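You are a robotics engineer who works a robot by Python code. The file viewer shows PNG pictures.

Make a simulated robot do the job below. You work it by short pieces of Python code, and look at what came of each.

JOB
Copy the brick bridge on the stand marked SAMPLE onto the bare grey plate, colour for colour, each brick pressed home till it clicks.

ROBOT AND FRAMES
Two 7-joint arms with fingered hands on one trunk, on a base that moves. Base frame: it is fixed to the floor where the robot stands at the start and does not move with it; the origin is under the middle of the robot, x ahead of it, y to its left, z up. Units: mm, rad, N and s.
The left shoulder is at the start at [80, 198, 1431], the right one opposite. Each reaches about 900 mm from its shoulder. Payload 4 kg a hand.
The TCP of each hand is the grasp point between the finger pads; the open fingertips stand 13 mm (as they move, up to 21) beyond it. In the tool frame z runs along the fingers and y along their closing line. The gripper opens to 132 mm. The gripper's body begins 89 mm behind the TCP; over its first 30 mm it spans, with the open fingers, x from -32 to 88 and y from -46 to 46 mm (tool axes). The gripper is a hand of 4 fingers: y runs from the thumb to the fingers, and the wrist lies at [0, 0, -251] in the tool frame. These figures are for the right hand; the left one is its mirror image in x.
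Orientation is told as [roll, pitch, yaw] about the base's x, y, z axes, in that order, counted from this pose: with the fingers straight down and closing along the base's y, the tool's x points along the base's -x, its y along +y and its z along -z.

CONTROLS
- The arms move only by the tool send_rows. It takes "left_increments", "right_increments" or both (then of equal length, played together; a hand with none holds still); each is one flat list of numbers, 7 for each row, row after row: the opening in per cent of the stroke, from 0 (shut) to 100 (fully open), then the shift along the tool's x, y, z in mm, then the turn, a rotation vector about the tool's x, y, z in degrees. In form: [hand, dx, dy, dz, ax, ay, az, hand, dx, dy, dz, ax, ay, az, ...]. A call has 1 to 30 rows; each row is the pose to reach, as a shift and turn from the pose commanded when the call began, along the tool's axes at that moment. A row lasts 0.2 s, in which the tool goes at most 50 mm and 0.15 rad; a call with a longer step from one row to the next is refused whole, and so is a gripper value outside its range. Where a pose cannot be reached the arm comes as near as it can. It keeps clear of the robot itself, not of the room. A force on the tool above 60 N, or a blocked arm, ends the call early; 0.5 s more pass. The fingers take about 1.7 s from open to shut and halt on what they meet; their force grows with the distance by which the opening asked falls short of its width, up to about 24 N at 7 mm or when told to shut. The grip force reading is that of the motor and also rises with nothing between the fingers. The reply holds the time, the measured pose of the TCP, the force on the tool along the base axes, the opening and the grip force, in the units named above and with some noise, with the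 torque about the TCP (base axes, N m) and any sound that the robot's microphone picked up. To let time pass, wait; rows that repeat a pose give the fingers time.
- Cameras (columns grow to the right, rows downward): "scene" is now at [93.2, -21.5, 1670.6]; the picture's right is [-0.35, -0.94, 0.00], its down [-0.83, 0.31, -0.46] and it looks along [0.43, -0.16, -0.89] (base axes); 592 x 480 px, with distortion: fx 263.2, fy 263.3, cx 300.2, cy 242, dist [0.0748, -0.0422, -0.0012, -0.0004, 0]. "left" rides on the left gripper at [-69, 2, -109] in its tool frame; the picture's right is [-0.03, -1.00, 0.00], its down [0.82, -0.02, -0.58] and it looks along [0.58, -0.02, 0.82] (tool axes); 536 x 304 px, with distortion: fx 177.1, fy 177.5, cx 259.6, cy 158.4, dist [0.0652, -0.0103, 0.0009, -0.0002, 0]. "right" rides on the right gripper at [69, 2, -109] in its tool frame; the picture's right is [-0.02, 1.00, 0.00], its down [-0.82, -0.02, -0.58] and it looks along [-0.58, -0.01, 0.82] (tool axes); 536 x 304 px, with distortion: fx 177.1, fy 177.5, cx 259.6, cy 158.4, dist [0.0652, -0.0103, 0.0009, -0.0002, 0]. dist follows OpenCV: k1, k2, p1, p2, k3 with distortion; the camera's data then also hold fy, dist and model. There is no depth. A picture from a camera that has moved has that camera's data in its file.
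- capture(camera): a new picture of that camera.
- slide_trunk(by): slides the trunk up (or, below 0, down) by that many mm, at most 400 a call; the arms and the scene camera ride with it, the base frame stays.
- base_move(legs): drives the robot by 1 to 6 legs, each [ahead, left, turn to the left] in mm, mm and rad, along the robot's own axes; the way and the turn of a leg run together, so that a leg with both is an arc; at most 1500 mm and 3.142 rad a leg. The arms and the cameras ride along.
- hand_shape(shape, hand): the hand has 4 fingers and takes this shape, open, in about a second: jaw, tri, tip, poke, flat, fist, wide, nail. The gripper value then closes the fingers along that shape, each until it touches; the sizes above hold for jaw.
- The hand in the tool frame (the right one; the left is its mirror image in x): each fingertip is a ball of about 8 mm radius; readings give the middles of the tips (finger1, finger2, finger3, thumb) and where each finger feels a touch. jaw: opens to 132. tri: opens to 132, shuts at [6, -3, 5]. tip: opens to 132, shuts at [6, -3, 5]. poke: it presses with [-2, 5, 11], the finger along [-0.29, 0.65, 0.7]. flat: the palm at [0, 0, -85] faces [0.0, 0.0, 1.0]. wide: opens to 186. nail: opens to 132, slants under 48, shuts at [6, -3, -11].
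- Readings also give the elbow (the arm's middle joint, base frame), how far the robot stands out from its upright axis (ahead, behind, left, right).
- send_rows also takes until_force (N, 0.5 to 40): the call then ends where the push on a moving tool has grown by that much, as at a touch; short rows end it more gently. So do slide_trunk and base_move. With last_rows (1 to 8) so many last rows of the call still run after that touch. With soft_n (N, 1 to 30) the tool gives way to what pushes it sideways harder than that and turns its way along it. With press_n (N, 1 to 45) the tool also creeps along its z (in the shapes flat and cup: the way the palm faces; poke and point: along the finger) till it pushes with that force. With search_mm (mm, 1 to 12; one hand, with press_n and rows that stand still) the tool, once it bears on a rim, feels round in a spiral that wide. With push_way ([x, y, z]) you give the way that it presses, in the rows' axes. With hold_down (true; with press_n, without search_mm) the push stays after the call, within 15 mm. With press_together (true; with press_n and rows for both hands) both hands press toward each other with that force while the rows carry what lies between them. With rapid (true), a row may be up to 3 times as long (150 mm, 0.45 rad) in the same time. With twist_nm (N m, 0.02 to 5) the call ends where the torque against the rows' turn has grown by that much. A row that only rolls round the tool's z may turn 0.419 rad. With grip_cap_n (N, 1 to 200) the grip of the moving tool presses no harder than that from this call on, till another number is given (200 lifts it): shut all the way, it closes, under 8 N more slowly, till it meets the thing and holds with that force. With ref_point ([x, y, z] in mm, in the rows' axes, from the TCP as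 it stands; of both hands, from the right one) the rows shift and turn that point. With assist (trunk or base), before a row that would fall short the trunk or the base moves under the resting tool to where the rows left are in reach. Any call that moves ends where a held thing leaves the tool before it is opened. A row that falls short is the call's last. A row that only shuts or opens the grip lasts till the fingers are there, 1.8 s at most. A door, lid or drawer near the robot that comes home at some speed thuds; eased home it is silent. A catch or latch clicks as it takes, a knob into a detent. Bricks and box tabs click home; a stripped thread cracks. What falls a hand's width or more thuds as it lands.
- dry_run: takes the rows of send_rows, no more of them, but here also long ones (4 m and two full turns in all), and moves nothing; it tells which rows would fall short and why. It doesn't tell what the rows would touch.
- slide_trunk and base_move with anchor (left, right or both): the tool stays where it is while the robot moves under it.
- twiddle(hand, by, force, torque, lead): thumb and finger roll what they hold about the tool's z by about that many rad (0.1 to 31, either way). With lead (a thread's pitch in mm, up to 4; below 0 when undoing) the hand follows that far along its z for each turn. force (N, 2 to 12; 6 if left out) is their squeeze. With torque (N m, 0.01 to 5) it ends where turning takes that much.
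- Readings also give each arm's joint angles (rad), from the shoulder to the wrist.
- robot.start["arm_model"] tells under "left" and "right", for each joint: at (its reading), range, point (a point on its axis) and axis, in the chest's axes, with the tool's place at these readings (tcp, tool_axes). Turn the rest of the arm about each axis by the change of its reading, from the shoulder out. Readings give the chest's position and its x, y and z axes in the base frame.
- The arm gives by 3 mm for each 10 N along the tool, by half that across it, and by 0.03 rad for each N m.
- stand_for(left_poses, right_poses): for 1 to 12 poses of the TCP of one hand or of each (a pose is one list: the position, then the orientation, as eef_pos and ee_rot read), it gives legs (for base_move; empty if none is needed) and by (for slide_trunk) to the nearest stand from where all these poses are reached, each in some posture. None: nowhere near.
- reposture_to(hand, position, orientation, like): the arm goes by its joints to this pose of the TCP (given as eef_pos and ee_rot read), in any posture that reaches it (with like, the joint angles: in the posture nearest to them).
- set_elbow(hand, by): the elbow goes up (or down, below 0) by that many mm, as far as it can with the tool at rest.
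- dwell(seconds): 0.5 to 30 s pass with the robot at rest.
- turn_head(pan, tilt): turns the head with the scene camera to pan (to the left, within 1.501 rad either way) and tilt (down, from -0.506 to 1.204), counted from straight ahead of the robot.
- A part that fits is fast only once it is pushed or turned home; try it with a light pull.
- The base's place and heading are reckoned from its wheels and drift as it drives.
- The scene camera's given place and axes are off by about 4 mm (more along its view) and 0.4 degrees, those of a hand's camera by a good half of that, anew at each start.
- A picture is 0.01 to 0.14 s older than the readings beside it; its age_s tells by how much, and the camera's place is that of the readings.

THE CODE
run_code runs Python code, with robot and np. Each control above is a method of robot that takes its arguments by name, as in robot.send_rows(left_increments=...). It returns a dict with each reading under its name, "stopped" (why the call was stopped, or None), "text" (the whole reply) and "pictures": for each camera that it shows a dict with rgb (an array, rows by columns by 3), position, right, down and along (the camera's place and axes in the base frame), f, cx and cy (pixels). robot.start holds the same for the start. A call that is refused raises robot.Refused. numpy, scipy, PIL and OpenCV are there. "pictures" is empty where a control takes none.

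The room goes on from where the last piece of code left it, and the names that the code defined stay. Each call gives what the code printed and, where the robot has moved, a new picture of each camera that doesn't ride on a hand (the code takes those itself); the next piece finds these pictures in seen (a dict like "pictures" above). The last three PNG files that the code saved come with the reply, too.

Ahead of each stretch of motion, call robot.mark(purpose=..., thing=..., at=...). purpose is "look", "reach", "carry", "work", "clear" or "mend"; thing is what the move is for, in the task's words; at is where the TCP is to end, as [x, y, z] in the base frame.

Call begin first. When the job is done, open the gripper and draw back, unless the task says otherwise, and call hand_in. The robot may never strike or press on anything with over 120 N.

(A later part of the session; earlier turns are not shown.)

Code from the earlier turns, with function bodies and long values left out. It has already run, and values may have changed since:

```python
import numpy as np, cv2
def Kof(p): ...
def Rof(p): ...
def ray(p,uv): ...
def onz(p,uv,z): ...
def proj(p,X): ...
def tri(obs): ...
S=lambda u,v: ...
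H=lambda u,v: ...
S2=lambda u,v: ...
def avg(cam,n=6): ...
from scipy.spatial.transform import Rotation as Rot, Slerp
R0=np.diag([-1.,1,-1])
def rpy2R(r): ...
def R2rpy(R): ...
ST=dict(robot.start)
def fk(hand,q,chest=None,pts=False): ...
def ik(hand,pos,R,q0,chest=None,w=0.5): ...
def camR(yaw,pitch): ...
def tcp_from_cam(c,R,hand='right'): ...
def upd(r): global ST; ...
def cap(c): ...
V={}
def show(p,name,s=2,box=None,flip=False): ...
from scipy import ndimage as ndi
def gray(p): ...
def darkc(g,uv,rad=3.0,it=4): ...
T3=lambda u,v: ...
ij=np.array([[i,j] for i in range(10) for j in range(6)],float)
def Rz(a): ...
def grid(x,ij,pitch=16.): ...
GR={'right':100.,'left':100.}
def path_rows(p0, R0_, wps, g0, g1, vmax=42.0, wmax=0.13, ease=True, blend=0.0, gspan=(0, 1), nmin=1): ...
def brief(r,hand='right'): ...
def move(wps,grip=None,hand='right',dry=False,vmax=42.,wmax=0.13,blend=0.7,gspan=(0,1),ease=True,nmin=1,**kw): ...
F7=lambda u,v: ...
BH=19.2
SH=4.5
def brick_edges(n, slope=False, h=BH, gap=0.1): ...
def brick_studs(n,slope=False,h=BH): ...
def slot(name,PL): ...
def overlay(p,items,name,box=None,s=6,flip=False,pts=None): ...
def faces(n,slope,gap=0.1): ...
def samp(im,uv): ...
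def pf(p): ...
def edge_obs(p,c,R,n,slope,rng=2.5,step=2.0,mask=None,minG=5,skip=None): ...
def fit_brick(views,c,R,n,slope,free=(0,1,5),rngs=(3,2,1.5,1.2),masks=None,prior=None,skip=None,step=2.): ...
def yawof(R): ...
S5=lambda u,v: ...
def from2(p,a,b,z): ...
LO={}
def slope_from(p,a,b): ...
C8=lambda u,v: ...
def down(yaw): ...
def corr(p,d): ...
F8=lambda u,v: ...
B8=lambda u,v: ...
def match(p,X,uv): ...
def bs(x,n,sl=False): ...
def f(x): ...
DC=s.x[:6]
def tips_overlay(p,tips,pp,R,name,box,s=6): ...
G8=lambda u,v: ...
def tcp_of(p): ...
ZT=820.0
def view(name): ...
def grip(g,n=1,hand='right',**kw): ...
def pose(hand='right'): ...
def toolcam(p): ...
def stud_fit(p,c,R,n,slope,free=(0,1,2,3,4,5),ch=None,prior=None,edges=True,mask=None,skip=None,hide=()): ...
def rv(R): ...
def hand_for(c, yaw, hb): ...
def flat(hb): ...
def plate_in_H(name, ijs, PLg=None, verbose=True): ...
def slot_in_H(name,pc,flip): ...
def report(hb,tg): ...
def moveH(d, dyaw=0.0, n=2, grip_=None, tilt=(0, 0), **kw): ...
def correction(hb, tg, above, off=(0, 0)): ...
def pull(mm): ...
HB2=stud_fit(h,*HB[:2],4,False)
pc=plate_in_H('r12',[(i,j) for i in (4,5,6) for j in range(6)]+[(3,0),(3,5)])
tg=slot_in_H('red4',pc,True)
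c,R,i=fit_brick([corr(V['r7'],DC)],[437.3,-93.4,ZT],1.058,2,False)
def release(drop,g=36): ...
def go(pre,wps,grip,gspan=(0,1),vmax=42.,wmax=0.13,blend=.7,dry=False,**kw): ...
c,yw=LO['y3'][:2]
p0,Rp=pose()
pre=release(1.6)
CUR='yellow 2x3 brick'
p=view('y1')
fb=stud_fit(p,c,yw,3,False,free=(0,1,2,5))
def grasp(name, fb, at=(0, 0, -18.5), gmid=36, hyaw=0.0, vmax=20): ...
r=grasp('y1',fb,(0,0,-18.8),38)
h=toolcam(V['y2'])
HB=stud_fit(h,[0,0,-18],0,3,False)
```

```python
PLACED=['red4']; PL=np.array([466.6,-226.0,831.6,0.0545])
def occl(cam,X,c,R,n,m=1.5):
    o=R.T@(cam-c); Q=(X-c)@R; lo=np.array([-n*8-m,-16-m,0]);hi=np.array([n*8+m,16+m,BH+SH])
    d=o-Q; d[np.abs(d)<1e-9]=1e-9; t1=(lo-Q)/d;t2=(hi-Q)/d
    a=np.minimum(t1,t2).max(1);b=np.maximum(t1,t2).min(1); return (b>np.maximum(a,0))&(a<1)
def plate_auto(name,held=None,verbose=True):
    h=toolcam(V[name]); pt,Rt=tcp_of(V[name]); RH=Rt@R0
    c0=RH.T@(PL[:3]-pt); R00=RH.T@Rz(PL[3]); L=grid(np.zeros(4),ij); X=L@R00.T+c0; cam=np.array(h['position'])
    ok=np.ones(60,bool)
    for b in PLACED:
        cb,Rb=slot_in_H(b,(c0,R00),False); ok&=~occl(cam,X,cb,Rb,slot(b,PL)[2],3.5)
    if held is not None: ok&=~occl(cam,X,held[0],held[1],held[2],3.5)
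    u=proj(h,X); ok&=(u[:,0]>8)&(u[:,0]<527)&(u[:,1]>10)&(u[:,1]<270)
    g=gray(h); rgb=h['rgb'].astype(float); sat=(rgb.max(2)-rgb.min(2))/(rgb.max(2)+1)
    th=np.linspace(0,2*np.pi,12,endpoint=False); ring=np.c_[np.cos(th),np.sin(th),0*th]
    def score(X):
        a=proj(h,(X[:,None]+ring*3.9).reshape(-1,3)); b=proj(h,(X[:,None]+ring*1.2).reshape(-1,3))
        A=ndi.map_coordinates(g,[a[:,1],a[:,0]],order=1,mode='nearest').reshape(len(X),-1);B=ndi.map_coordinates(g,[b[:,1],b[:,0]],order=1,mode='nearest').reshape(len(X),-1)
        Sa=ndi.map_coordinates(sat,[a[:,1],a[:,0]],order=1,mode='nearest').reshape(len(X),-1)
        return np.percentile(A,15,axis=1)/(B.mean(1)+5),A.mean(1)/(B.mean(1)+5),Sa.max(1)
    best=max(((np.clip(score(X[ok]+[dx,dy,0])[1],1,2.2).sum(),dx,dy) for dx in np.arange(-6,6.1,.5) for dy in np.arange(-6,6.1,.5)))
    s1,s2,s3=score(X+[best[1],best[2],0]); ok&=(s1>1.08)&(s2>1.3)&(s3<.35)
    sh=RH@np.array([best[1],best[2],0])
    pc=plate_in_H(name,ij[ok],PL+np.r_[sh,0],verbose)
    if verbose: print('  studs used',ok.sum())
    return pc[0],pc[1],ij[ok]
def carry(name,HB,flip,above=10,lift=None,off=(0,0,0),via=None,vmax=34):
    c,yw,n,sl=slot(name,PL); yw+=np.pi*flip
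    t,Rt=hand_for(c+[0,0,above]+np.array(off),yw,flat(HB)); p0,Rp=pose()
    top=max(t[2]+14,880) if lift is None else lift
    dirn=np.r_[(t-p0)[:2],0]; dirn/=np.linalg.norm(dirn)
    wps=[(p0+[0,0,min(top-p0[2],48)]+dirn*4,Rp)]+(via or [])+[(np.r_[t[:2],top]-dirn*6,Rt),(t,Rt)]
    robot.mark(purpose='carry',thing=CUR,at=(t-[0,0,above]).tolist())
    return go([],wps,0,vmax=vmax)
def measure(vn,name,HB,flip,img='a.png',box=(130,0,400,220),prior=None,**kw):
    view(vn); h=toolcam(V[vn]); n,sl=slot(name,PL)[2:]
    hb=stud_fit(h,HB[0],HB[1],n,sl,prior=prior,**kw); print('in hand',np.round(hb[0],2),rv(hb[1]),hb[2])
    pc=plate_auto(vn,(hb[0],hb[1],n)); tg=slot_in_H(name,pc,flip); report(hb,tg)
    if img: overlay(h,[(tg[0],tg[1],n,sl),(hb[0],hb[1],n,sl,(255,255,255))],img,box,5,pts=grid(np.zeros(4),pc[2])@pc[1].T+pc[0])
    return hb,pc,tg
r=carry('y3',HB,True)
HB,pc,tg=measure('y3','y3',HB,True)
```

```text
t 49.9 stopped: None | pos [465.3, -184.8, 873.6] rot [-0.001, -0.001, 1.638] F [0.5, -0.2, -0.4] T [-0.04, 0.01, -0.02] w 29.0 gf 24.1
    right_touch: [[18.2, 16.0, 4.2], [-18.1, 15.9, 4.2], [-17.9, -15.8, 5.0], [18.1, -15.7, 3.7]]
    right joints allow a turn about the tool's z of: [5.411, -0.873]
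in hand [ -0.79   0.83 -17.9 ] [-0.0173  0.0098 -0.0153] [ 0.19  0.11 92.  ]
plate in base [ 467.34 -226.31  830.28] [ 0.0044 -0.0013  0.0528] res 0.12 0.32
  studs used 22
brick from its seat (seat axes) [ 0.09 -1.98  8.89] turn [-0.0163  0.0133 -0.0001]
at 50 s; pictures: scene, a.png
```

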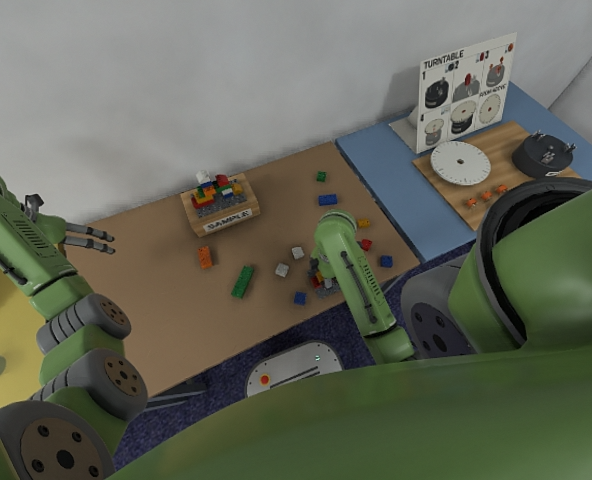

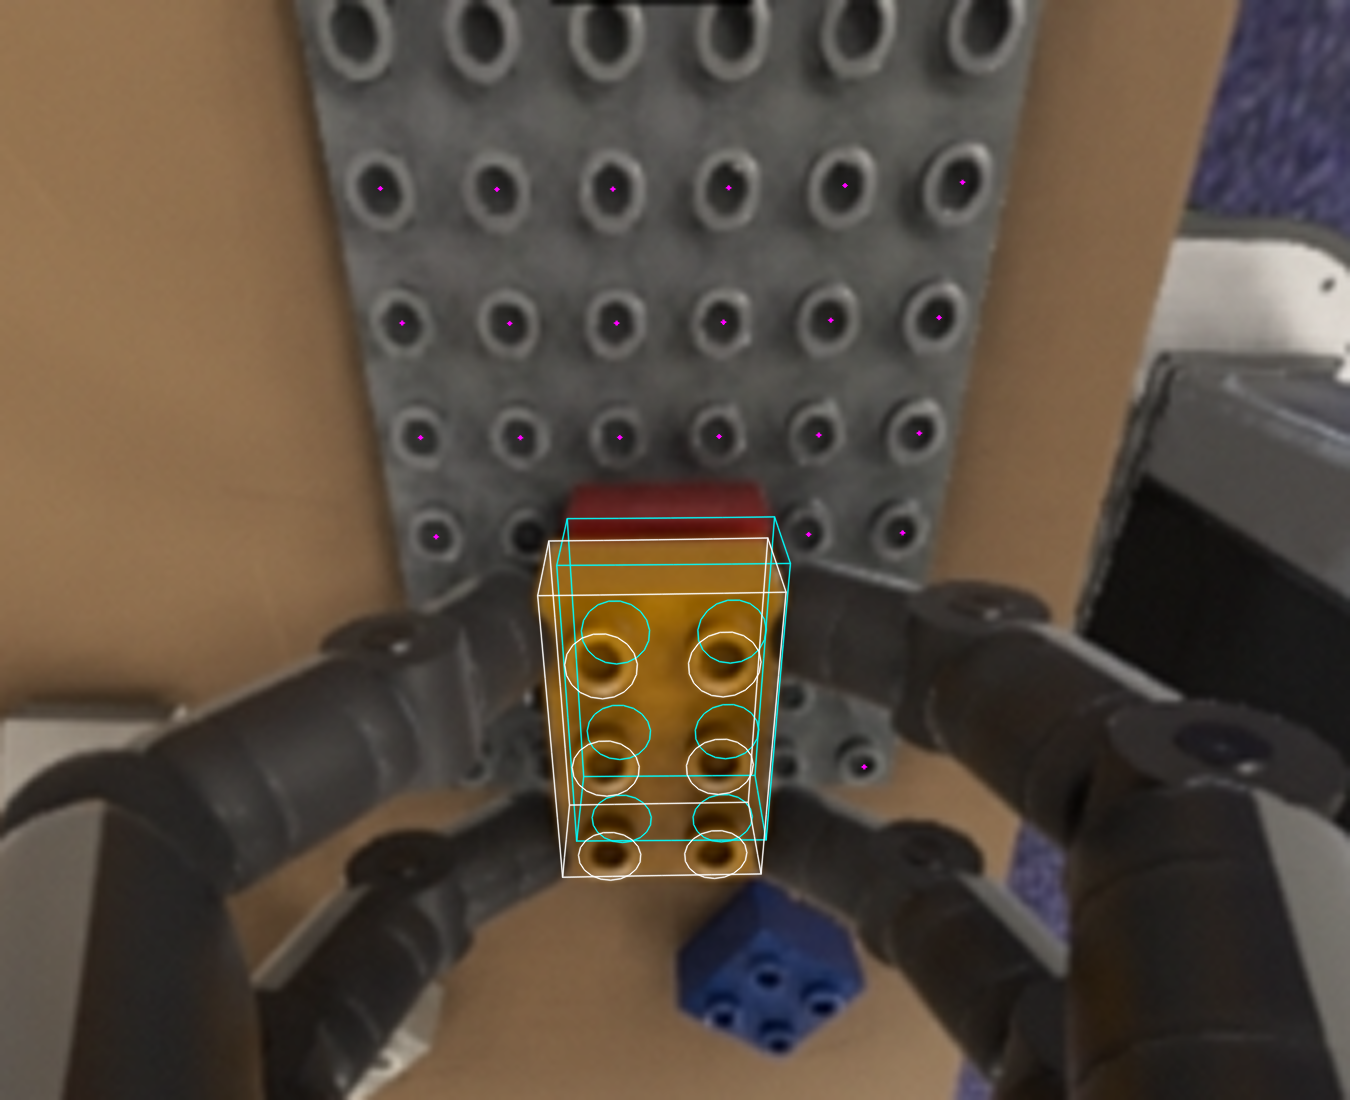

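```python
OFF=(0.55,-0.4)
def press(n=28,rows=7,d=(0,0,0)):
    robot.mark(purpose='work',thing=CUR,at=(pose()[0]-[0,0,5]).tolist())
    dt=R0@np.array([d[0],d[1],0])
    r=upd(robot.send_rows(right_increments=[0,float(dt[0]),float(dt[1]),0,0,0,0]*rows,press_n=n)); brief(r); return r
d,dy=correction(HB,tg,4.6,OFF); print(d,dy)
r=moveH(d,dy)
HB,pc,tg=measure('y4','y3',HB,True,img=None)
d,dy=correction(HB,tg,4.6,OFF); print('left',d,dy)
if np.hypot(*d[:2])<0.8 and abs(dy)<.02:
    r=press(26,8,d)
    HB2,pc,tg=measure('y5','y3',HB,True)
```

```text
[ 0.30846711  1.34168844 -4.2917931 ] 3.645097356905228e-05
t 50.6 stopped: None | pos [464.7, -183.0, 868.4] rot [0.0, -0.001, 1.638] F [-0.8, -0.4, -1.0] T [0.02, 0.0, 0.06] w 29.0 gf 23.5
    right_touch: [[18.1, 15.9, 3.5], [-17.7, 16.4, 4.6], [-18.4, -15.9, 4.0], [17.5, -16.4, 3.7]]
    right joints allow a turn about the tool's z of: [5.411, -0.698]
in hand [ -0.77   0.74 -17.96] [-0.0214  0.0099 -0.0174] [ 0.17  0.1  92.  ]
plate in base [ 464.93 -226.98  832.49] [ 0.0038 -0.0026  0.0527] res 0.14 0.93
  studs used 22
brick from its seat (seat axes) [0.42 0.07 4.09] turn [-0.0182  0.0123 -0.0026]
left [-0.05389144 -0.72025575  0.51870256] 0.002616954721381546
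t 52.4 stopped: None | pos [465.0, -183.4, 862.3] rot [-0.008, 0.002, 1.641] F [-4.0, 0.1, 25.9] T [-0.03, 0.06, 0.0] w 29.9 gf 23.7
    right_mean force: [-3.74, -0.61, 21.38]
    right_touch: [[17.7, 16.0, 4.3], [-18.3, 16.4, 3.9], [-18.0, -15.4, 3.7], [17.9, -15.2, 3.9]]
    right joints allow a turn about the tool's z of: [5.585, -0.698]
    heard: click
in hand [ -0.73   1.24 -16.41] [-0.0133  0.0023 -0.0142] [  0.18   0.14 102.  ]
plate in base [ 466.06 -225.53  832.04] [ 0.0086 -0.0028  0.059 ] res 0.13 1.01
  studs used 23
brick from its seat (seat axes) [ 0.46 -0.57 -0.57] turn [-0.0172  0.0119 -0.0039]
at 52 s; pictures: scene, a.png
```

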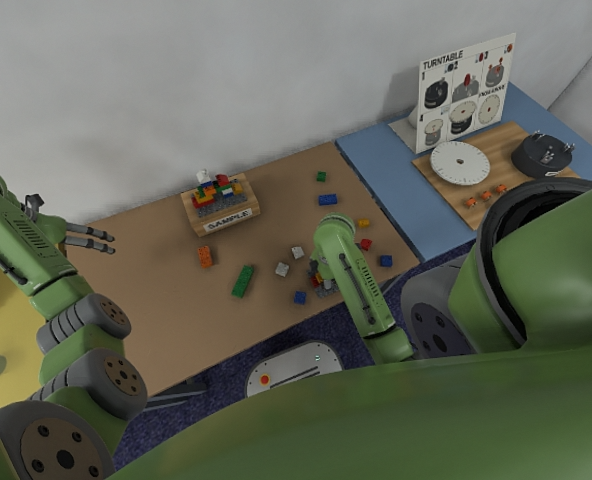

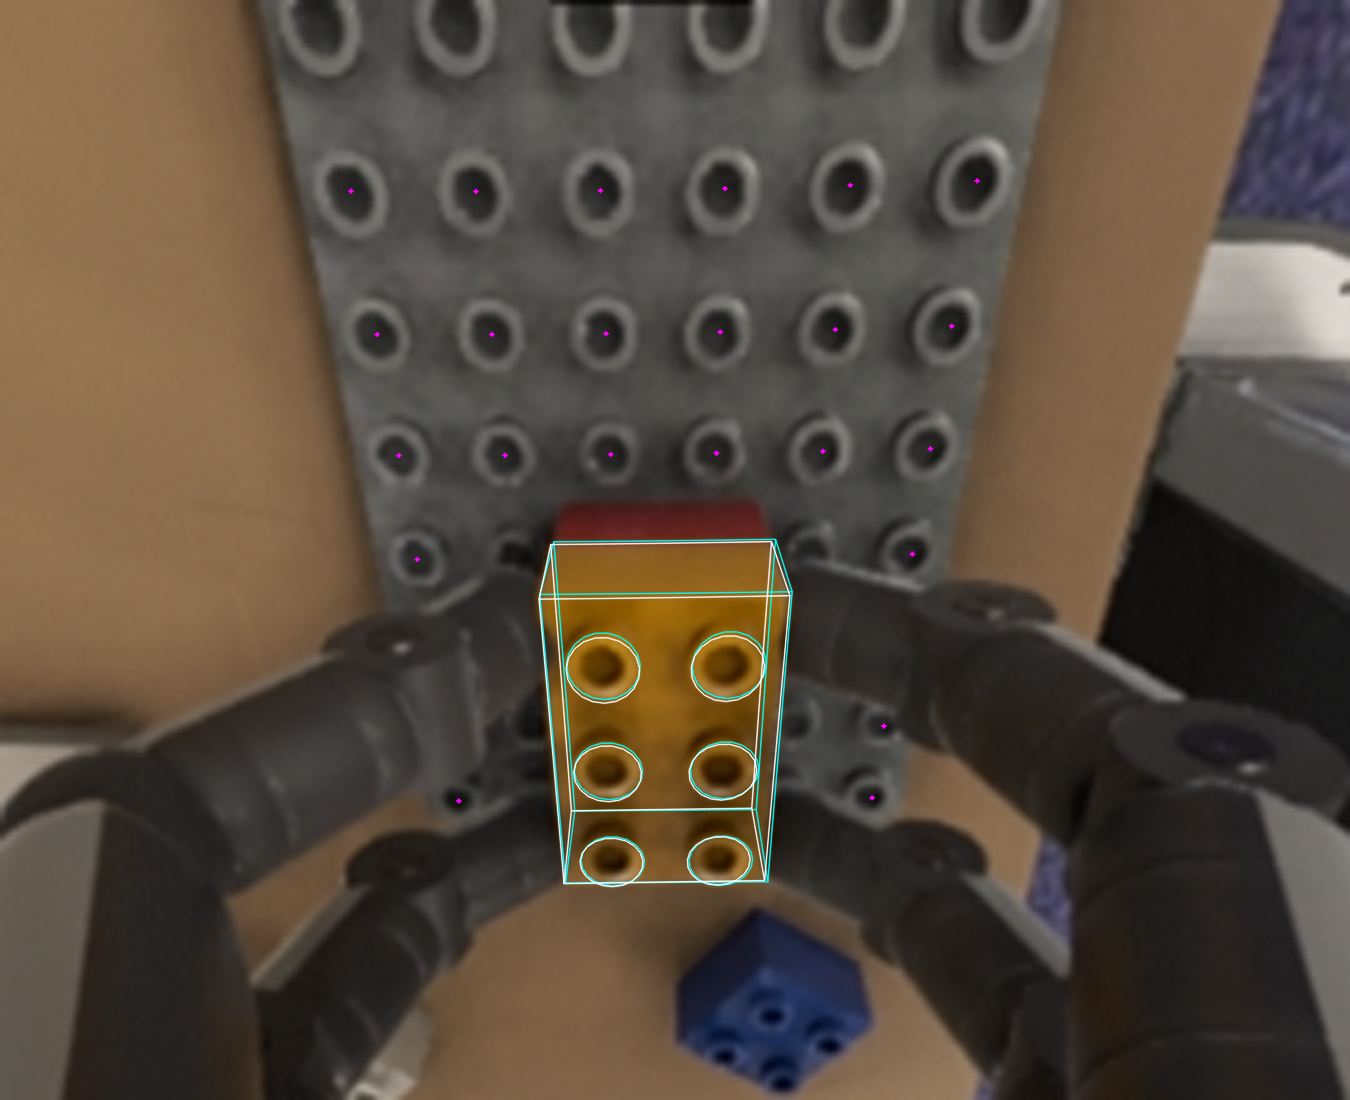

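```python
r=pull(12.6)
HB2,pc,tg=measure('y6','y3',HB,True,img=None)
```

```text
t 53.5 stopped: None | pos [465.7, -183.0, 865.1] rot [-0.001, -0.002, 1.639] F [0.1, 0.7, -0.3] T [0.02, 0.0, -0.02] w 29.7 gf 24.2
    right_mean force: [0.28, 0.13, -0.9]
    right_touch: [[17.7, 16.6, 3.5], [-17.7, 16.2, 4.2], [-17.5, -15.9, 3.7], [18.9, -15.4, 4.1]]
    right joints allow a turn about the tool's z of: [5.411, -0.698]
in hand [ -0.78   0.84 -17.5 ] [-0.0193  0.0055 -0.0184] [ 0.15  0.12 94.  ]
plate in base [ 467.88 -226.29  834.53] [0.0068 0.0005 0.0598] res 0.15 0.51
  studs used 20
brick from its seat (seat axes) [ 0.23 -0.71 -0.3 ] turn [-0.0202  0.0108 -0.01  ]
at 53 s; pictures: scene
```

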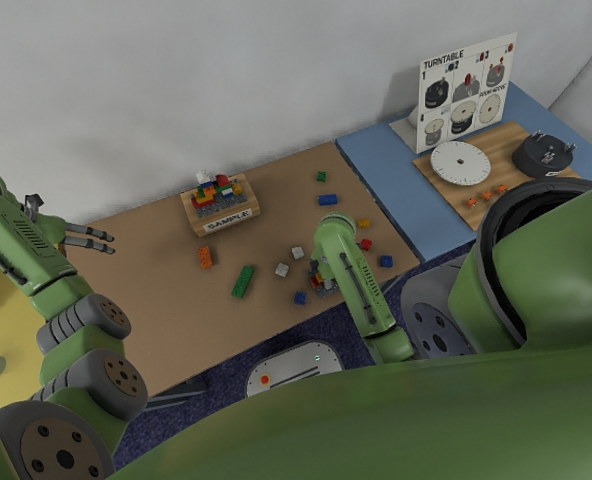

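```python
def letgo(drop,g=36):
    pre=release(drop,g)
    r=upd(robot.send_rows(right_increments=[float(x) for x in np.ravel(pre)])); GR['right']=g; brief(r); return r
letgo(2.0); PLACED.append('y3'); PL=np.array([466.8,-226.0,831.6,0.058])
c=np.array([436.5,-91.5,ZT]); yw=1.02; p0,Rp=pose()
CUR='blue 2x2 brick'; robot.mark(purpose='reach',thing=CUR,at=[c[0],c[1],ZT+20])
r=go([],[(p0+[0,2,36],Rp),(np.r_[c[:2],897],down(yw))],60,vmax=36,gspan=(.3,1))
r=upd(robot.hand_shape(shape='tip',hand='right')); GR['right']=100; brief(r); print(r['right_fingertips'])
p=view('b1'); fb=stud_fit(p,c,yw,2,False,free=(0,1,5)); print(fb[0],yawof(fb[1]),fb[2]); fb=stud_fit(p,fb[0],fb[1],2,False,free=(0,1,2,5)); print(fb[0],yawof(fb[1]),fb[2])
overlay(p,[(fb[0],fb[1],2,False)],'a.png',None,3)
```

```text
t 55.1 stopped: None | pos [466.1, -184.4, 863.3] rot [-0.001, 0.0, 1.639] F [0.7, -0.1, 0.1] T [0.0, -0.02, 0.01] w 45.6 gf 0.1
    right joints allow a turn about the tool's z of: [5.411, -0.698]
t 57.0 stopped: None | pos [435.7, -90.1, 897.0] rot [-0.006, 0.002, 1.023] F [-0.1, -0.1, 0.5] T [0.01, 0.03, -0.01] w 79.1 gf 0.1
    right joints allow a turn about the tool's z of: [4.363, -2.094]
t 57.9 stopped: None | pos [434.7, -90.9, 896.2] rot [-0.006, 0.001, 1.023] F [0.3, -0.3, 0.3] T [-0.02, 0.0, 0.01] w 126.5 gf 0.1
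[[17.6, 74.4, 4.7], [-18.2, 74.5, 6.5], [-18.1, -74.1, 5.4], [18.4, -72.7, 5.5]]
[438.22368643 -91.06872366 820.        ] 1.0159324684419244 [ 2.44  0.28 76.  ]
[439.07364392 -89.94832005 817.79587526] 0.9961234550728789 [ 2.24  0.16 75.  ]
at 58 s; pictures: scene, a.png
```

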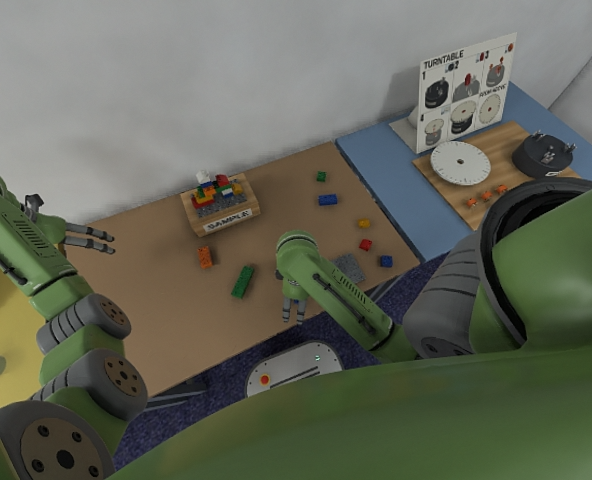

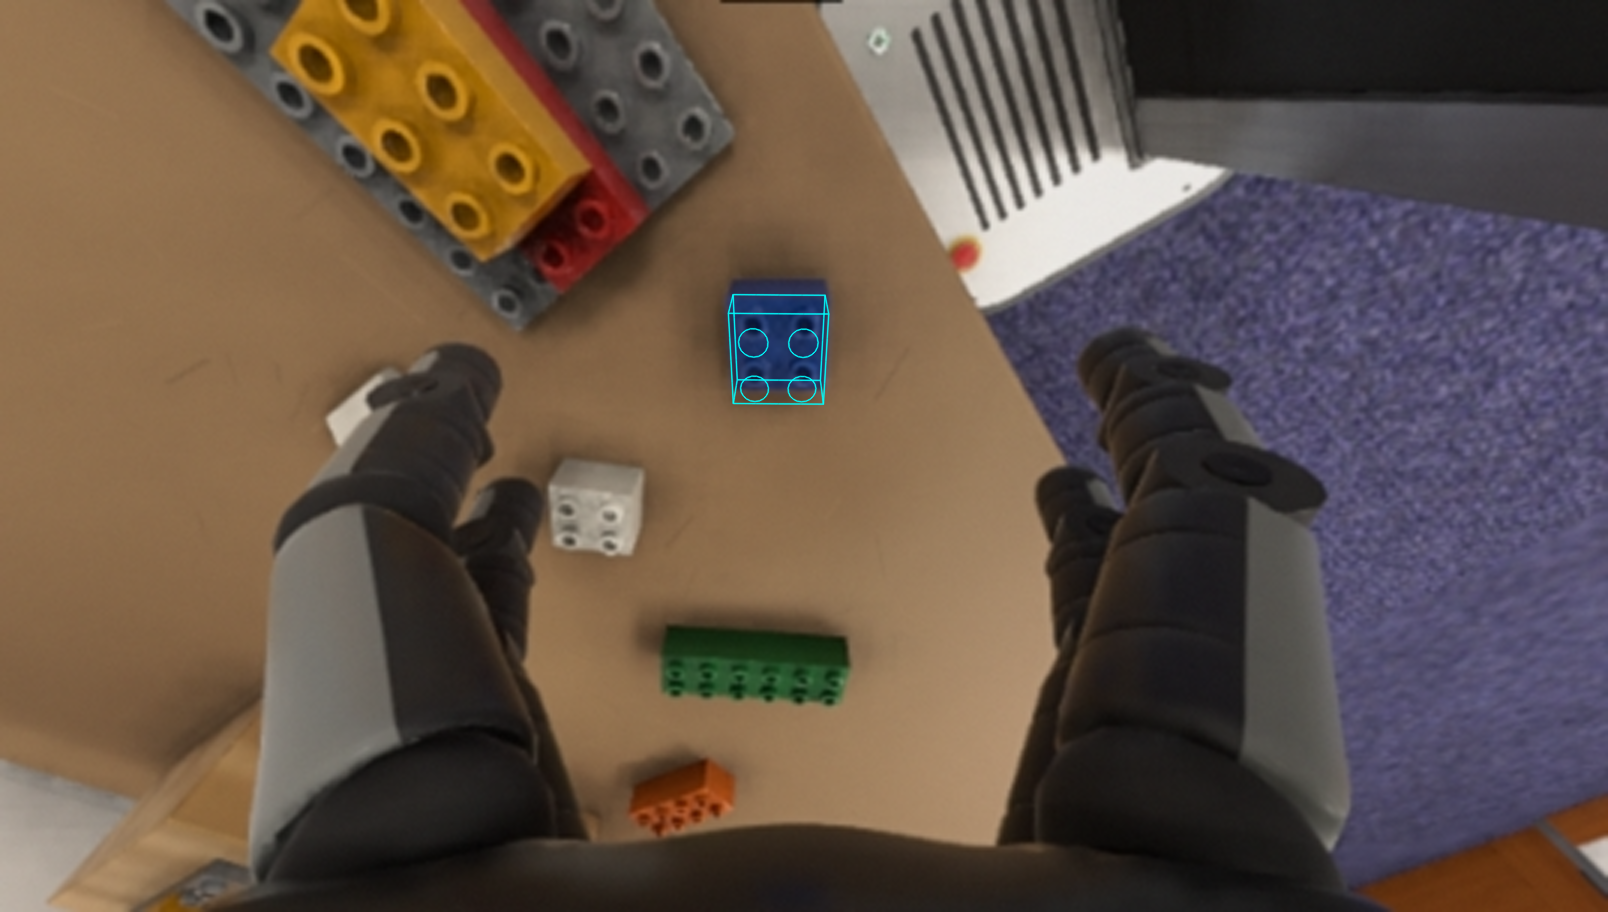

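```python
def hull_px(p,c,R,n,sl):
    X=brick_edges(n,sl).reshape(-1,3); th=np.linspace(0,6.28,10)
    X=np.vstack([X]+[s_+np.c_[4.7*np.cos(th),4.7*np.sin(th),0*th] for s_ in brick_studs(n,sl)])
    return cv2.convexHull(proj(p,X@R.T+c).astype(np.float32))[:,0]
def colmask(p,col):
    im=cv2.GaussianBlur(p['rgb'],(0,0),.7).astype(float); r_,g_,b_=im[...,0],im[...,1],im[...,2]
    return {'blue':(b_>r_*1.25+3)&(b_>g_*1.2),'red':(r_>2.3*g_),'green':(g_>r_*1.15)&(g_>b_*1.1),'yellow':(b_<.42*r_)&(g_>.55*r_),'orange':(g_<.55*r_)&(b_<.4*r_),'white':(b_>.76*r_)&(r_>70)}[col]
def coarse(p,c,yw,n,sl,col,span=9):
    M=colmask(p,col).astype(float)*2-1; best=None; c=np.array(c,float)
    for st_,sp_,dys in [(1.5,span,(-.1,0,.1)),(.5,1.5,(-.05,-.025,0,.025,.05))]:
        for dy in dys:
            for a in np.arange(-sp_,sp_+.01,st_):
                for b in np.arange(-sp_,sp_+.01,st_):
                    m=np.zeros(M.shape,np.uint8); cv2.fillConvexPoly(m,np.round(hull_px(p,c+[a,b,0],Rz(yw+dy),n,sl)*16).astype(np.int32),1,8,4)
                    v=M[m>0].sum()
                    if best is None or v>best[0]: best=(v,c+[a,b,0],yw+dy)
        c,yw=best[1:]
    return c,yw
def locate(vn,c,yw,n,sl,col,img='a.png',freez=True):
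    p=corr(V[vn],DC); c,yw=coarse(p,c,yw,n,sl,col)
    fb=stud_fit(p,c,yw,n,sl,free=(0,1,5)); print('z fixed',np.round(fb[0],2),round(yawof(fb[1]),3),fb[2])
    f2=stud_fit(p,fb[0],fb[1],n,sl,free=(0,1,2,5)); print('z free ',np.round(f2[0],2),round(yawof(f2[1]),3),f2[2])
    if freez: fb=f2
    if img: overlay(p,[(fb[0],fb[1],n,sl)],img,(100,20,440,240),4)
    return fb
fb=locate('b1',c,1.0,2,False,'blue',img=None,freez=False)
p0,Rr=tcp_of(V['b1']); RH=Rz(yawof(fb[1])); t=fb[0]-RH@np.array([-5,0,-48.])
rows,_=path_rows(p0,Rr,[(t,RH@R0)],100,40,20,.13,True,0,nmin=5)
r=upd(robot.send_rows(right_increments=[float(x) for x in rows.ravel()])); GR['right']=40; brief(r); print(r['right_fingertips'])
view('b2'); fb=locate('b2',fb[0],yawof(fb[1]),2,False,'blue'); print(tcp_of(V['b2'])[0])
```

```text
z fixed [435.73 -94.97 820.  ] 1.005 [ 0.23  0.3  88.  ]
z free  [436.28 -94.23 817.12] 1.004 [ 0.24  0.1  88.  ]
t 59.5 stopped: None | pos [439.1, -89.1, 869.0] rot [-0.001, -0.003, 1.005] F [0.5, 0.8, 0.1] T [-0.02, 0.04, 0.01] w 57.4 gf 0.1
    right joints allow a turn about the tool's z of: [4.363, -1.745]
[[18.1, 34.6, 6.0], [-17.8, 34.8, 6.7], [-17.4, -35.1, 4.7], [18.4, -38.5, 5.1]]
z fixed [436.81 -94.9  820.  ] 1.005 [ 0.3   0.11 88.  ]
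z free  [436.98 -94.64 819.18] 1.005 [ 0.32  0.09 88.  ]
[439.70538161 -90.968295   869.30842361]
at 60 s; pictures: scene, a.png
```

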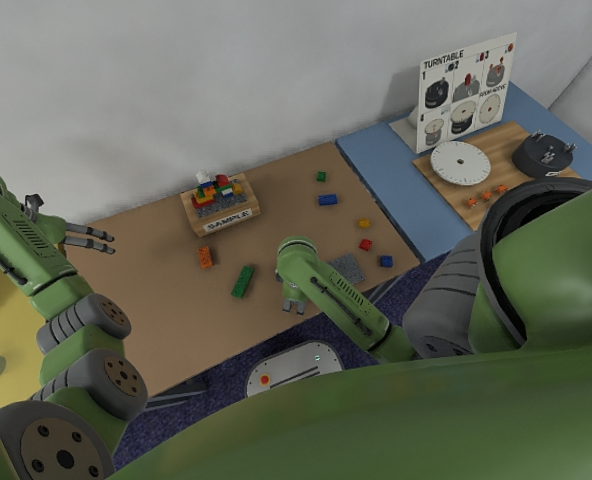

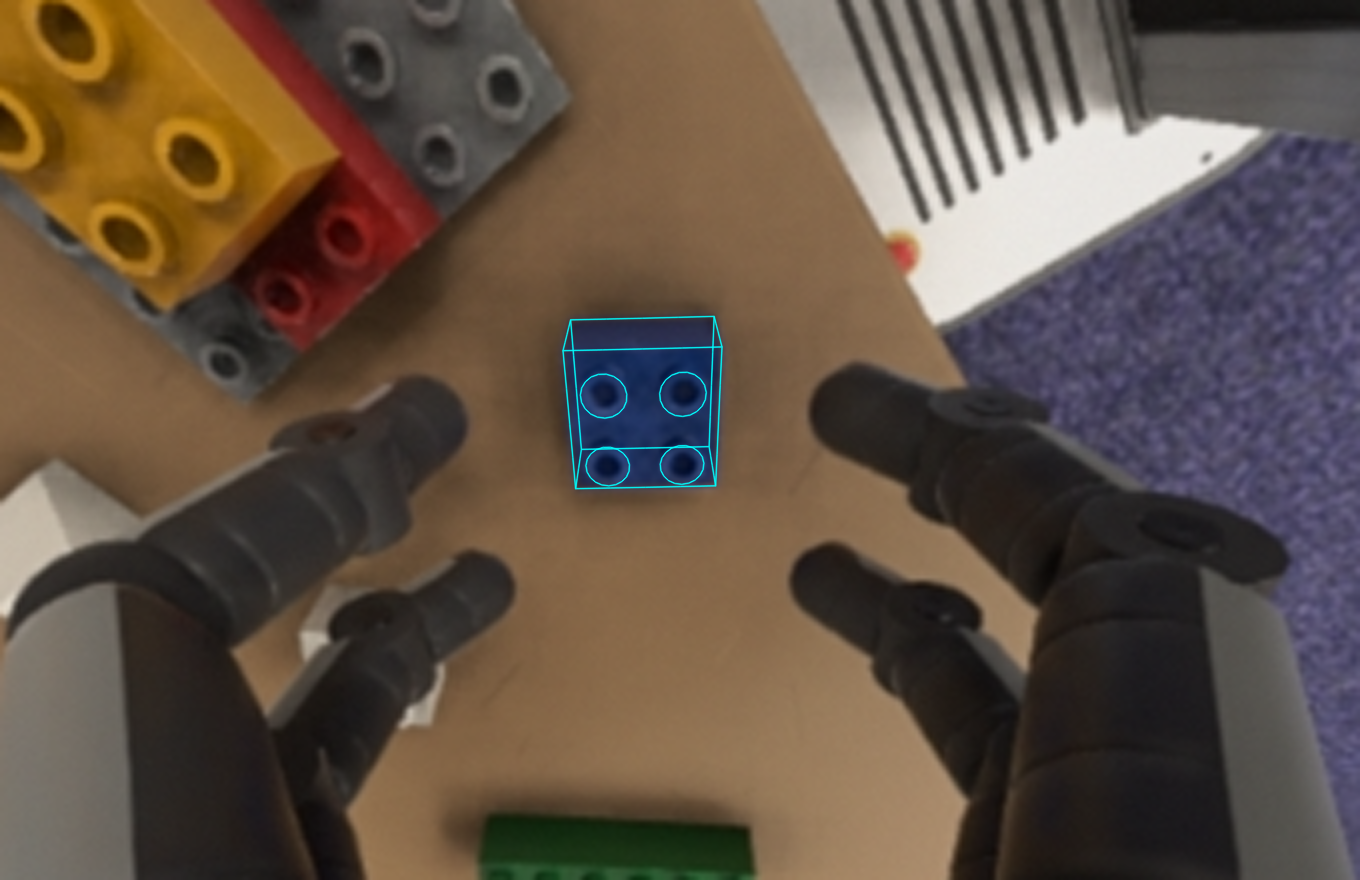

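```python
def grasp(name,fb,at=(0,0,-18.5),gmid=36,hyaw=0.,vmax=20,gend=0):
    p0,Rr=tcp_of(V[name]); RH=Rz(yawof(fb[1])-hyaw); t=fb[0]-RH@np.array(at,float)
    rows,_=path_rows(p0,Rr,[(t,RH@R0)],GR['right'],gmid,vmax,.13,True,0)
    last=rows[-1].copy(); last[0]=gend; rows=np.vstack([rows,last])
    r=upd(robot.send_rows(right_increments=[float(x) for x in rows.ravel()])); GR['right']=gend; brief(r); print('   tips',r['right_fingertips']); return r
r=grasp('b2',fb,(-17.6,-1.2,-20.2),36,gend=12)
view('b3');h=toolcam(V['b3']); c_,y_=coarse(h,[-18,-1,-19.5],0,2,False,'blue',4.5); HB=stud_fit(h,c_,y_,2,False); print(np.round(HB[0],2),rv(HB[1]),HB[2])
overlay(h,[(HB[0],HB[1],2,False)],'a.png',(160,50,370,230),6)
```

```text
t 61.8 stopped: None | pos [442.6, -78.9, 838.3] rot [0.0, -0.001, 1.007] F [0.9, 0.3, -0.9] T [0.01, 0.04, 0.02] w 23.9 gf 24.3
    right_touch: [[18.1, 16.3, 4.4], -, -, [18.1, -15.0, 4.1]]
    right joints allow a turn about the tool's z of: [4.538, -1.745]
   tips [[17.7, 21.3, 4.6], [-17.4, 4.7, -0.7], [-18.5, -5.2, -1.0], [18.4, -18.8, 3.7]]
[-16.73   1.56 -17.6 ] [-0.0283  0.0055 -0.0059] [ 0.41  0.13 86.  ]
at 62 s; pictures: scene, a.png
```

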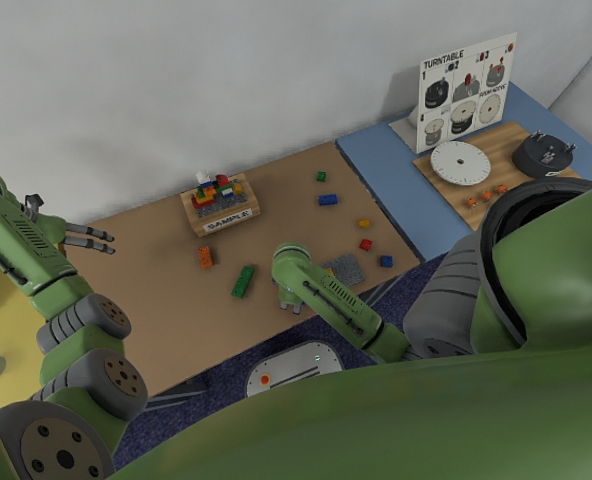

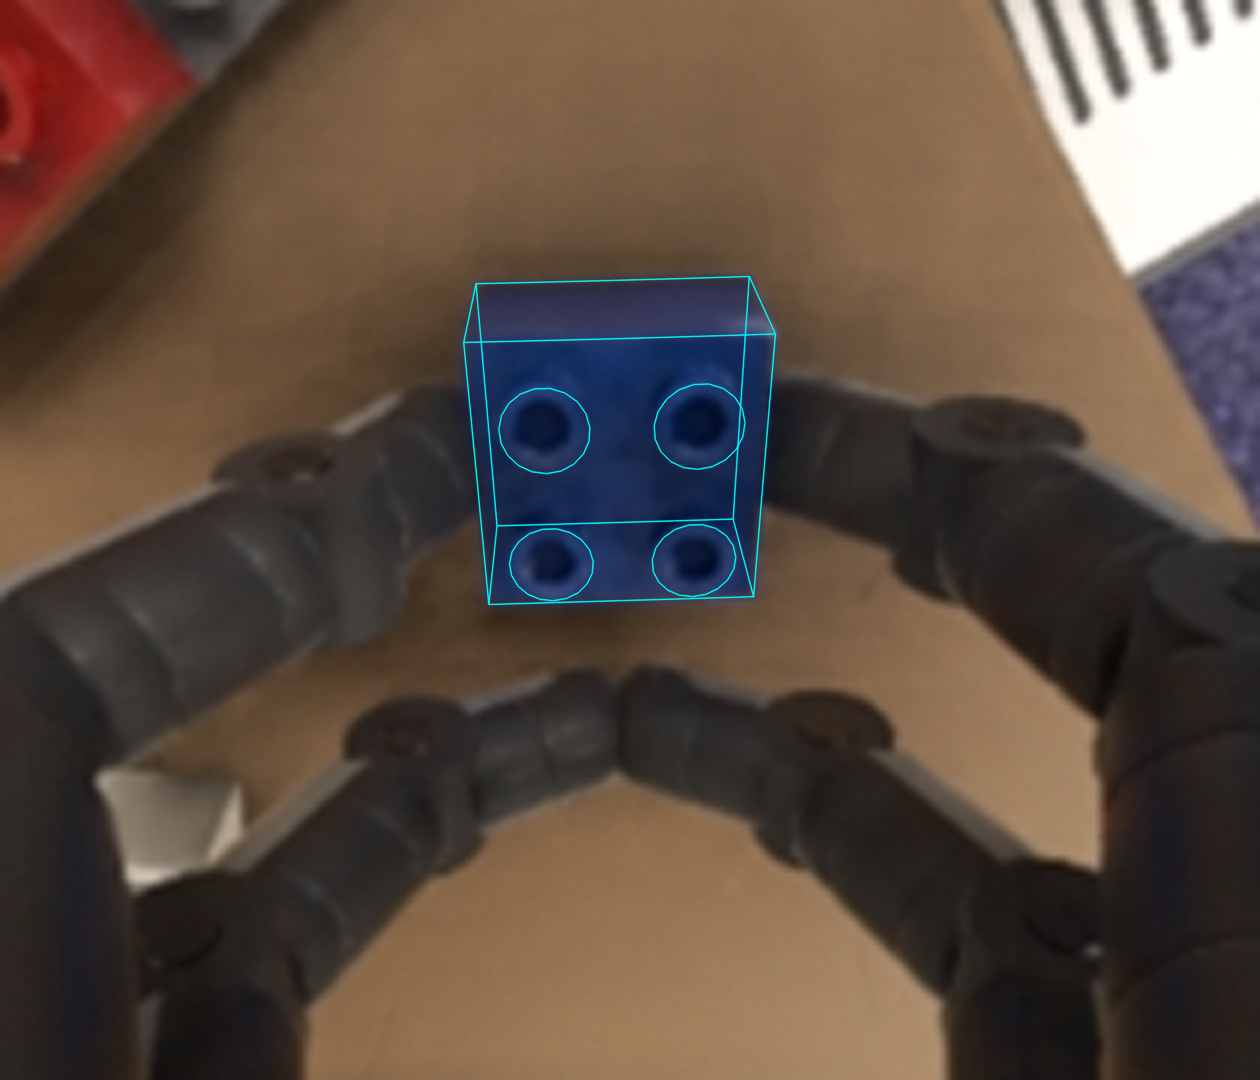

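```python
c,yw,n,sl=slot('blueA',PL); yw+=np.pi
t,Rt=hand_for(c+[0,-1,11],yw,flat(HB)); p0,Rp=pose(); print(t)
wps=[(p0+[0,-3,64],Rp),(np.r_[t[0],t[1]-3,905],Rt),(t,Rt)]
robot.mark(purpose='carry',thing=CUR,at=(t-[0,0,11]).tolist())
r=go([],wps,12,vmax=32,blend=.65)
HB,pc,tg=measure('b4','blueA',HB,True)
```

```text
[ 469.14017605 -242.15149866  855.69589292]
t 64.2 stopped: stopped in row 8 (right hand): the arm was blocked (arm near the robot's body); the commanded pose is now the measured one | pos [460.9, -200.6, 902.6] rot [0.012, -0.011, 1.466] F [0.3, 0.7, 0.6] T [-0.02, -0.02, -0.02] w 23.3 gf 24.1
    right_touch: [[17.7, 17.5, 4.7], -, -, [17.5, -15.3, 4.0]]
    right joints allow a turn about the tool's z of: [5.236, -1.222]
    stops so far: 1
    stopped in row 8 (right hand): the arm was blocked (arm near the robot's body); the commanded pose is now the measured one
in hand [-16.91   1.86 -17.27] [-0.0237  0.0039 -0.0042] [ 0.27  0.15 83.  ]
plate in base [ 467.82 -226.57  831.73] [ 0.0066 -0.0058  0.061 ] res 0.1 0.3
  studs used 26
brick from its seat (seat axes) [39.76  9.32 58.29] turn [-0.0083  0.0028 -0.1709]
at 64 s; pictures: scene, a.png
```

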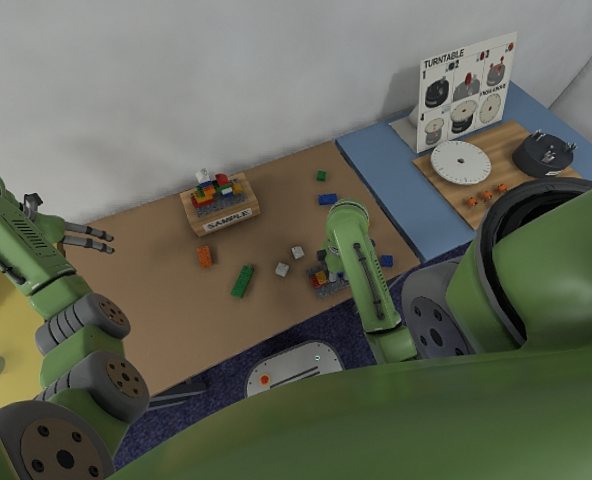

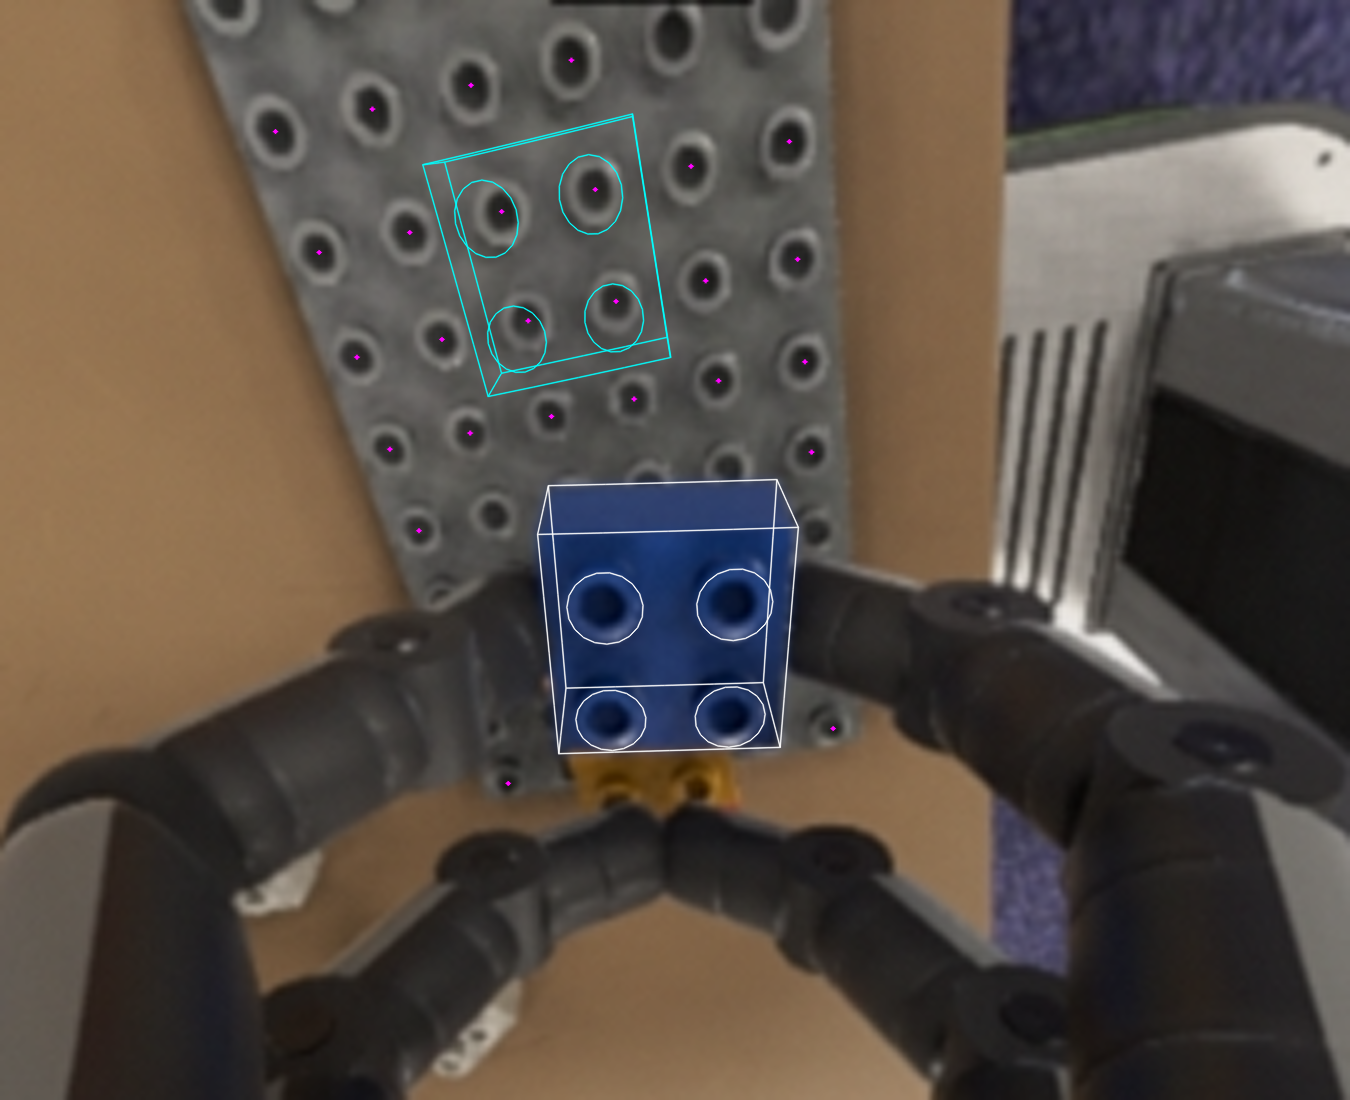

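```python
print(r['text'])
q=np.array(ST['right_joint angles']); print(np.round(fk('right',q,pts=True)))
def dry(wps,g=12):
    p0,Rr=pose(); rows=[[g,*(Rr.T@(np.array(p)-p0)),*np.degrees(Rot.from_matrix(Rr.T@R).as_rotvec())] for p,R in wps]
    return robot.dry_run(right_increments=[float(x) for x in np.ravel(rows)])['text'].split('\nright fingertips')[0]
print(dry([(np.r_[t[0],t[1]-3,900],Rt),(t,Rt),(t-[0,0,20],Rt)]))
print(dry([((470,-260,900),down(0)),((472,-300,900),down(-1.51)),((472,-300,845),down(-1.51))]))
print(dry([((466,-210,960),down(1.6)),((466,-195,985),down(1.6))]))
print(dry([((450,-370,840),down(1.1))]))
print(robot.stand_for(right_poses=[[469,-242,845,0,0,1.63],[469,-242,905,0,0,1.63],[472,-305,845,0,0,-1.51],[466,-195,975,0,0,1.63],[450,-380,840,0,0,1.1]])['text'])
```

```text
time: 64.2
left_eef_pos: [699.4, 400.0, 985.9]
left_ee_rot: [-0.001, 0.004, -0.002]
left_contact_force: [-0.3, -0.2, -0.8]
left_wrist_torque: [0.0, 0.02, -0.03]
left_width: 131.8
left_gripper_force: 0.1
left_shape: jaw
left_fingertips: [[-17.6, 74.4, 5.0], [17.9, 74.4, 5.6], [18.3, -73.9, 5.3], [-18.6, -74.2, 4.1]]
left_joint angles: [0.405, 0.487, 0.321, 1.257, 1.824, 2.883, 2.988]
left_elbow: [432.7, 284.3, 1124.8]
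right_eef_pos: [460.9, -200.6, 902.6]
right_ee_rot: [0.012, -0.011, 1.466]
right_contact_force: [0.3, 0.7, 0.6]
right_wrist_torque: [-0.02, -0.02, -0.02]
right_width: 23.3
right_gripper_force: 24.1
right_shape: tip
right_fingertips: [[17.7, 21.3, 4.6], [-18.3, 5.4, -0.5], [-18.2, -4.6, -0.7], [18.4, -18.8, 3.7]]
right_touch: [[17.7, 17.5, 4.7], -, -, [17.5, -15.3, 4.0]]
right_joint angles: [0.031, -0.81, 0.929, 1.796, 0.988, -2.489, -2.089]
right_elbow: [163.7, -197.5, 1087.2]
right joints allow a turn about the tool's z of: [5.236, -1.222]
trunk travel left (down, up): [-773.0, 67.0]
robot x, y, heading: [147.6, 1.8, 0.001]
stands out: [646.0, 275.0, 483.0, 298.0]
chest position: [150.0, 0.8, 1363.8]
chest axes: [[1.0, -0.0007, -0.0014], [0.0007, 1.0, -0.0008], [0.0014, 0.0008, 1.0]]
head pan, tilt: [-0.358, 1.096]
stops so far: 1
stopped in row 8 (right hand): the arm was blocked (arm near the robot's body); the commanded pose is now the measured one
[[ 227. -197. 1464.]
 [ 227. -197. 1364.]
 [ 106. -194. 1248.]
 [ 161. -195. 1086.]
 [ 265. -199. 1085.]
 [ 460. -205. 1155.]
 [ 460. -204. 1085.]]
every row is in reach
every row is in reach
every row is in reach
every row is in reach
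legs: []
by: 0.0
at 64 s; pictures: scene
```

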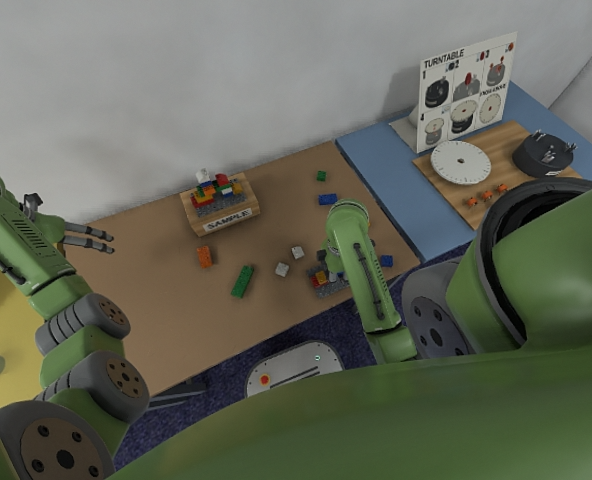

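```python
robot.mark(purpose='mend',thing='room for the arm while it carries the blue 2x2 brick',at=pose()[0].tolist())
r=upd(robot.base_move(legs=[[-45,0,0]],anchor='right')); brief(r); print(r['right_joint angles'],r['right_elbow'],r['chest position'],r['robot x, y, heading'])
HB,pc,tg=measure('b5','blueA',HB,True,img=None)
def upPL(vn,pc):
    global PL
    pt,Rt_=pose(); RH=Rt_@R0; c=pt+RH@pc[0]; PL=np.array([c[0],c[1],PL[2],yawof(RH@pc[1])]); print('PL',np.round(PL,3),'z seen',round(c[2],2))
upPL('b5',pc)
c,yw,n,sl=slot('blueA',PL); yw+=np.pi
t,Rt=hand_for(c+[0,-1,11],yw,flat(HB))
robot.mark(purpose='carry',thing=CUR,at=(t-[0,0,11]).tolist())
r=go([],[(np.r_[t[0],t[1]-3,900],Rt),(t,Rt)],12,vmax=26,blend=.65)
HB,pc,tg=measure('b6','blueA',HB,True)
```

```text
t 66.0 stopped: None | pos [463.1, -201.6, 902.5] rot [0.014, -0.011, 1.466] F [0.1, 0.8, 0.2] T [-0.02, 0.03, 0.01] w 23.4 gf 24.2
    right_touch: [[18.4, 17.1, 4.1], -, -, [17.7, -14.8, 3.6]]
    stops so far: 1
[0.028, -0.663, 0.965, 1.625, 1.009, -2.515, -2.063] [166.7, -197.9, 1084.9] [107.3, 2.3, 1363.4] [102.8, 0.3, 0.006]
in hand [-16.72   1.29 -17.68] [-0.0475  0.0013 -0.0087] [ 0.28  0.19 82.  ]
plate in base [ 466.84 -227.29  833.02] [ 0.0038 -0.0025  0.0587] res 0.08 0.26
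  studs used 27
brick from its seat (seat axes) [39.75  6.34 57.51] turn [-0.0339  0.0003 -0.1729]
PL [ 4.66748e+02 -2.26071e+02  8.31600e+02  5.90000e-02] z seen 832.31
t 68.1 stopped: None | pos [469.2, -239.4, 856.9] rot [-0.005, 0.0, 1.639] F [-0.3, -0.2, 0.0] T [-0.02, 0.01, -0.01] w 23.4 gf 23.6
    right_touch: [[18.5, 17.2, 4.4], -, -, [18.3, -15.2, 3.6]]
    right joints allow a turn about the tool's z of: [2.094, -0.524]
    stops so far: 1
in hand [-17.06   1.71 -16.48] [-0.0302 -0.0032 -0.0062] [ 0.13  0.16 83.  ]
plate in base [ 467.   -225.94  832.08] [ 0.0066 -0.0031  0.0604] res 0.14 0.55
  studs used 16
brick from its seat (seat axes) [ 0.11  0.49 12.68] turn [-0.033   0.0028  0.0017]
at 68 s; pictures: scene, a.png
```

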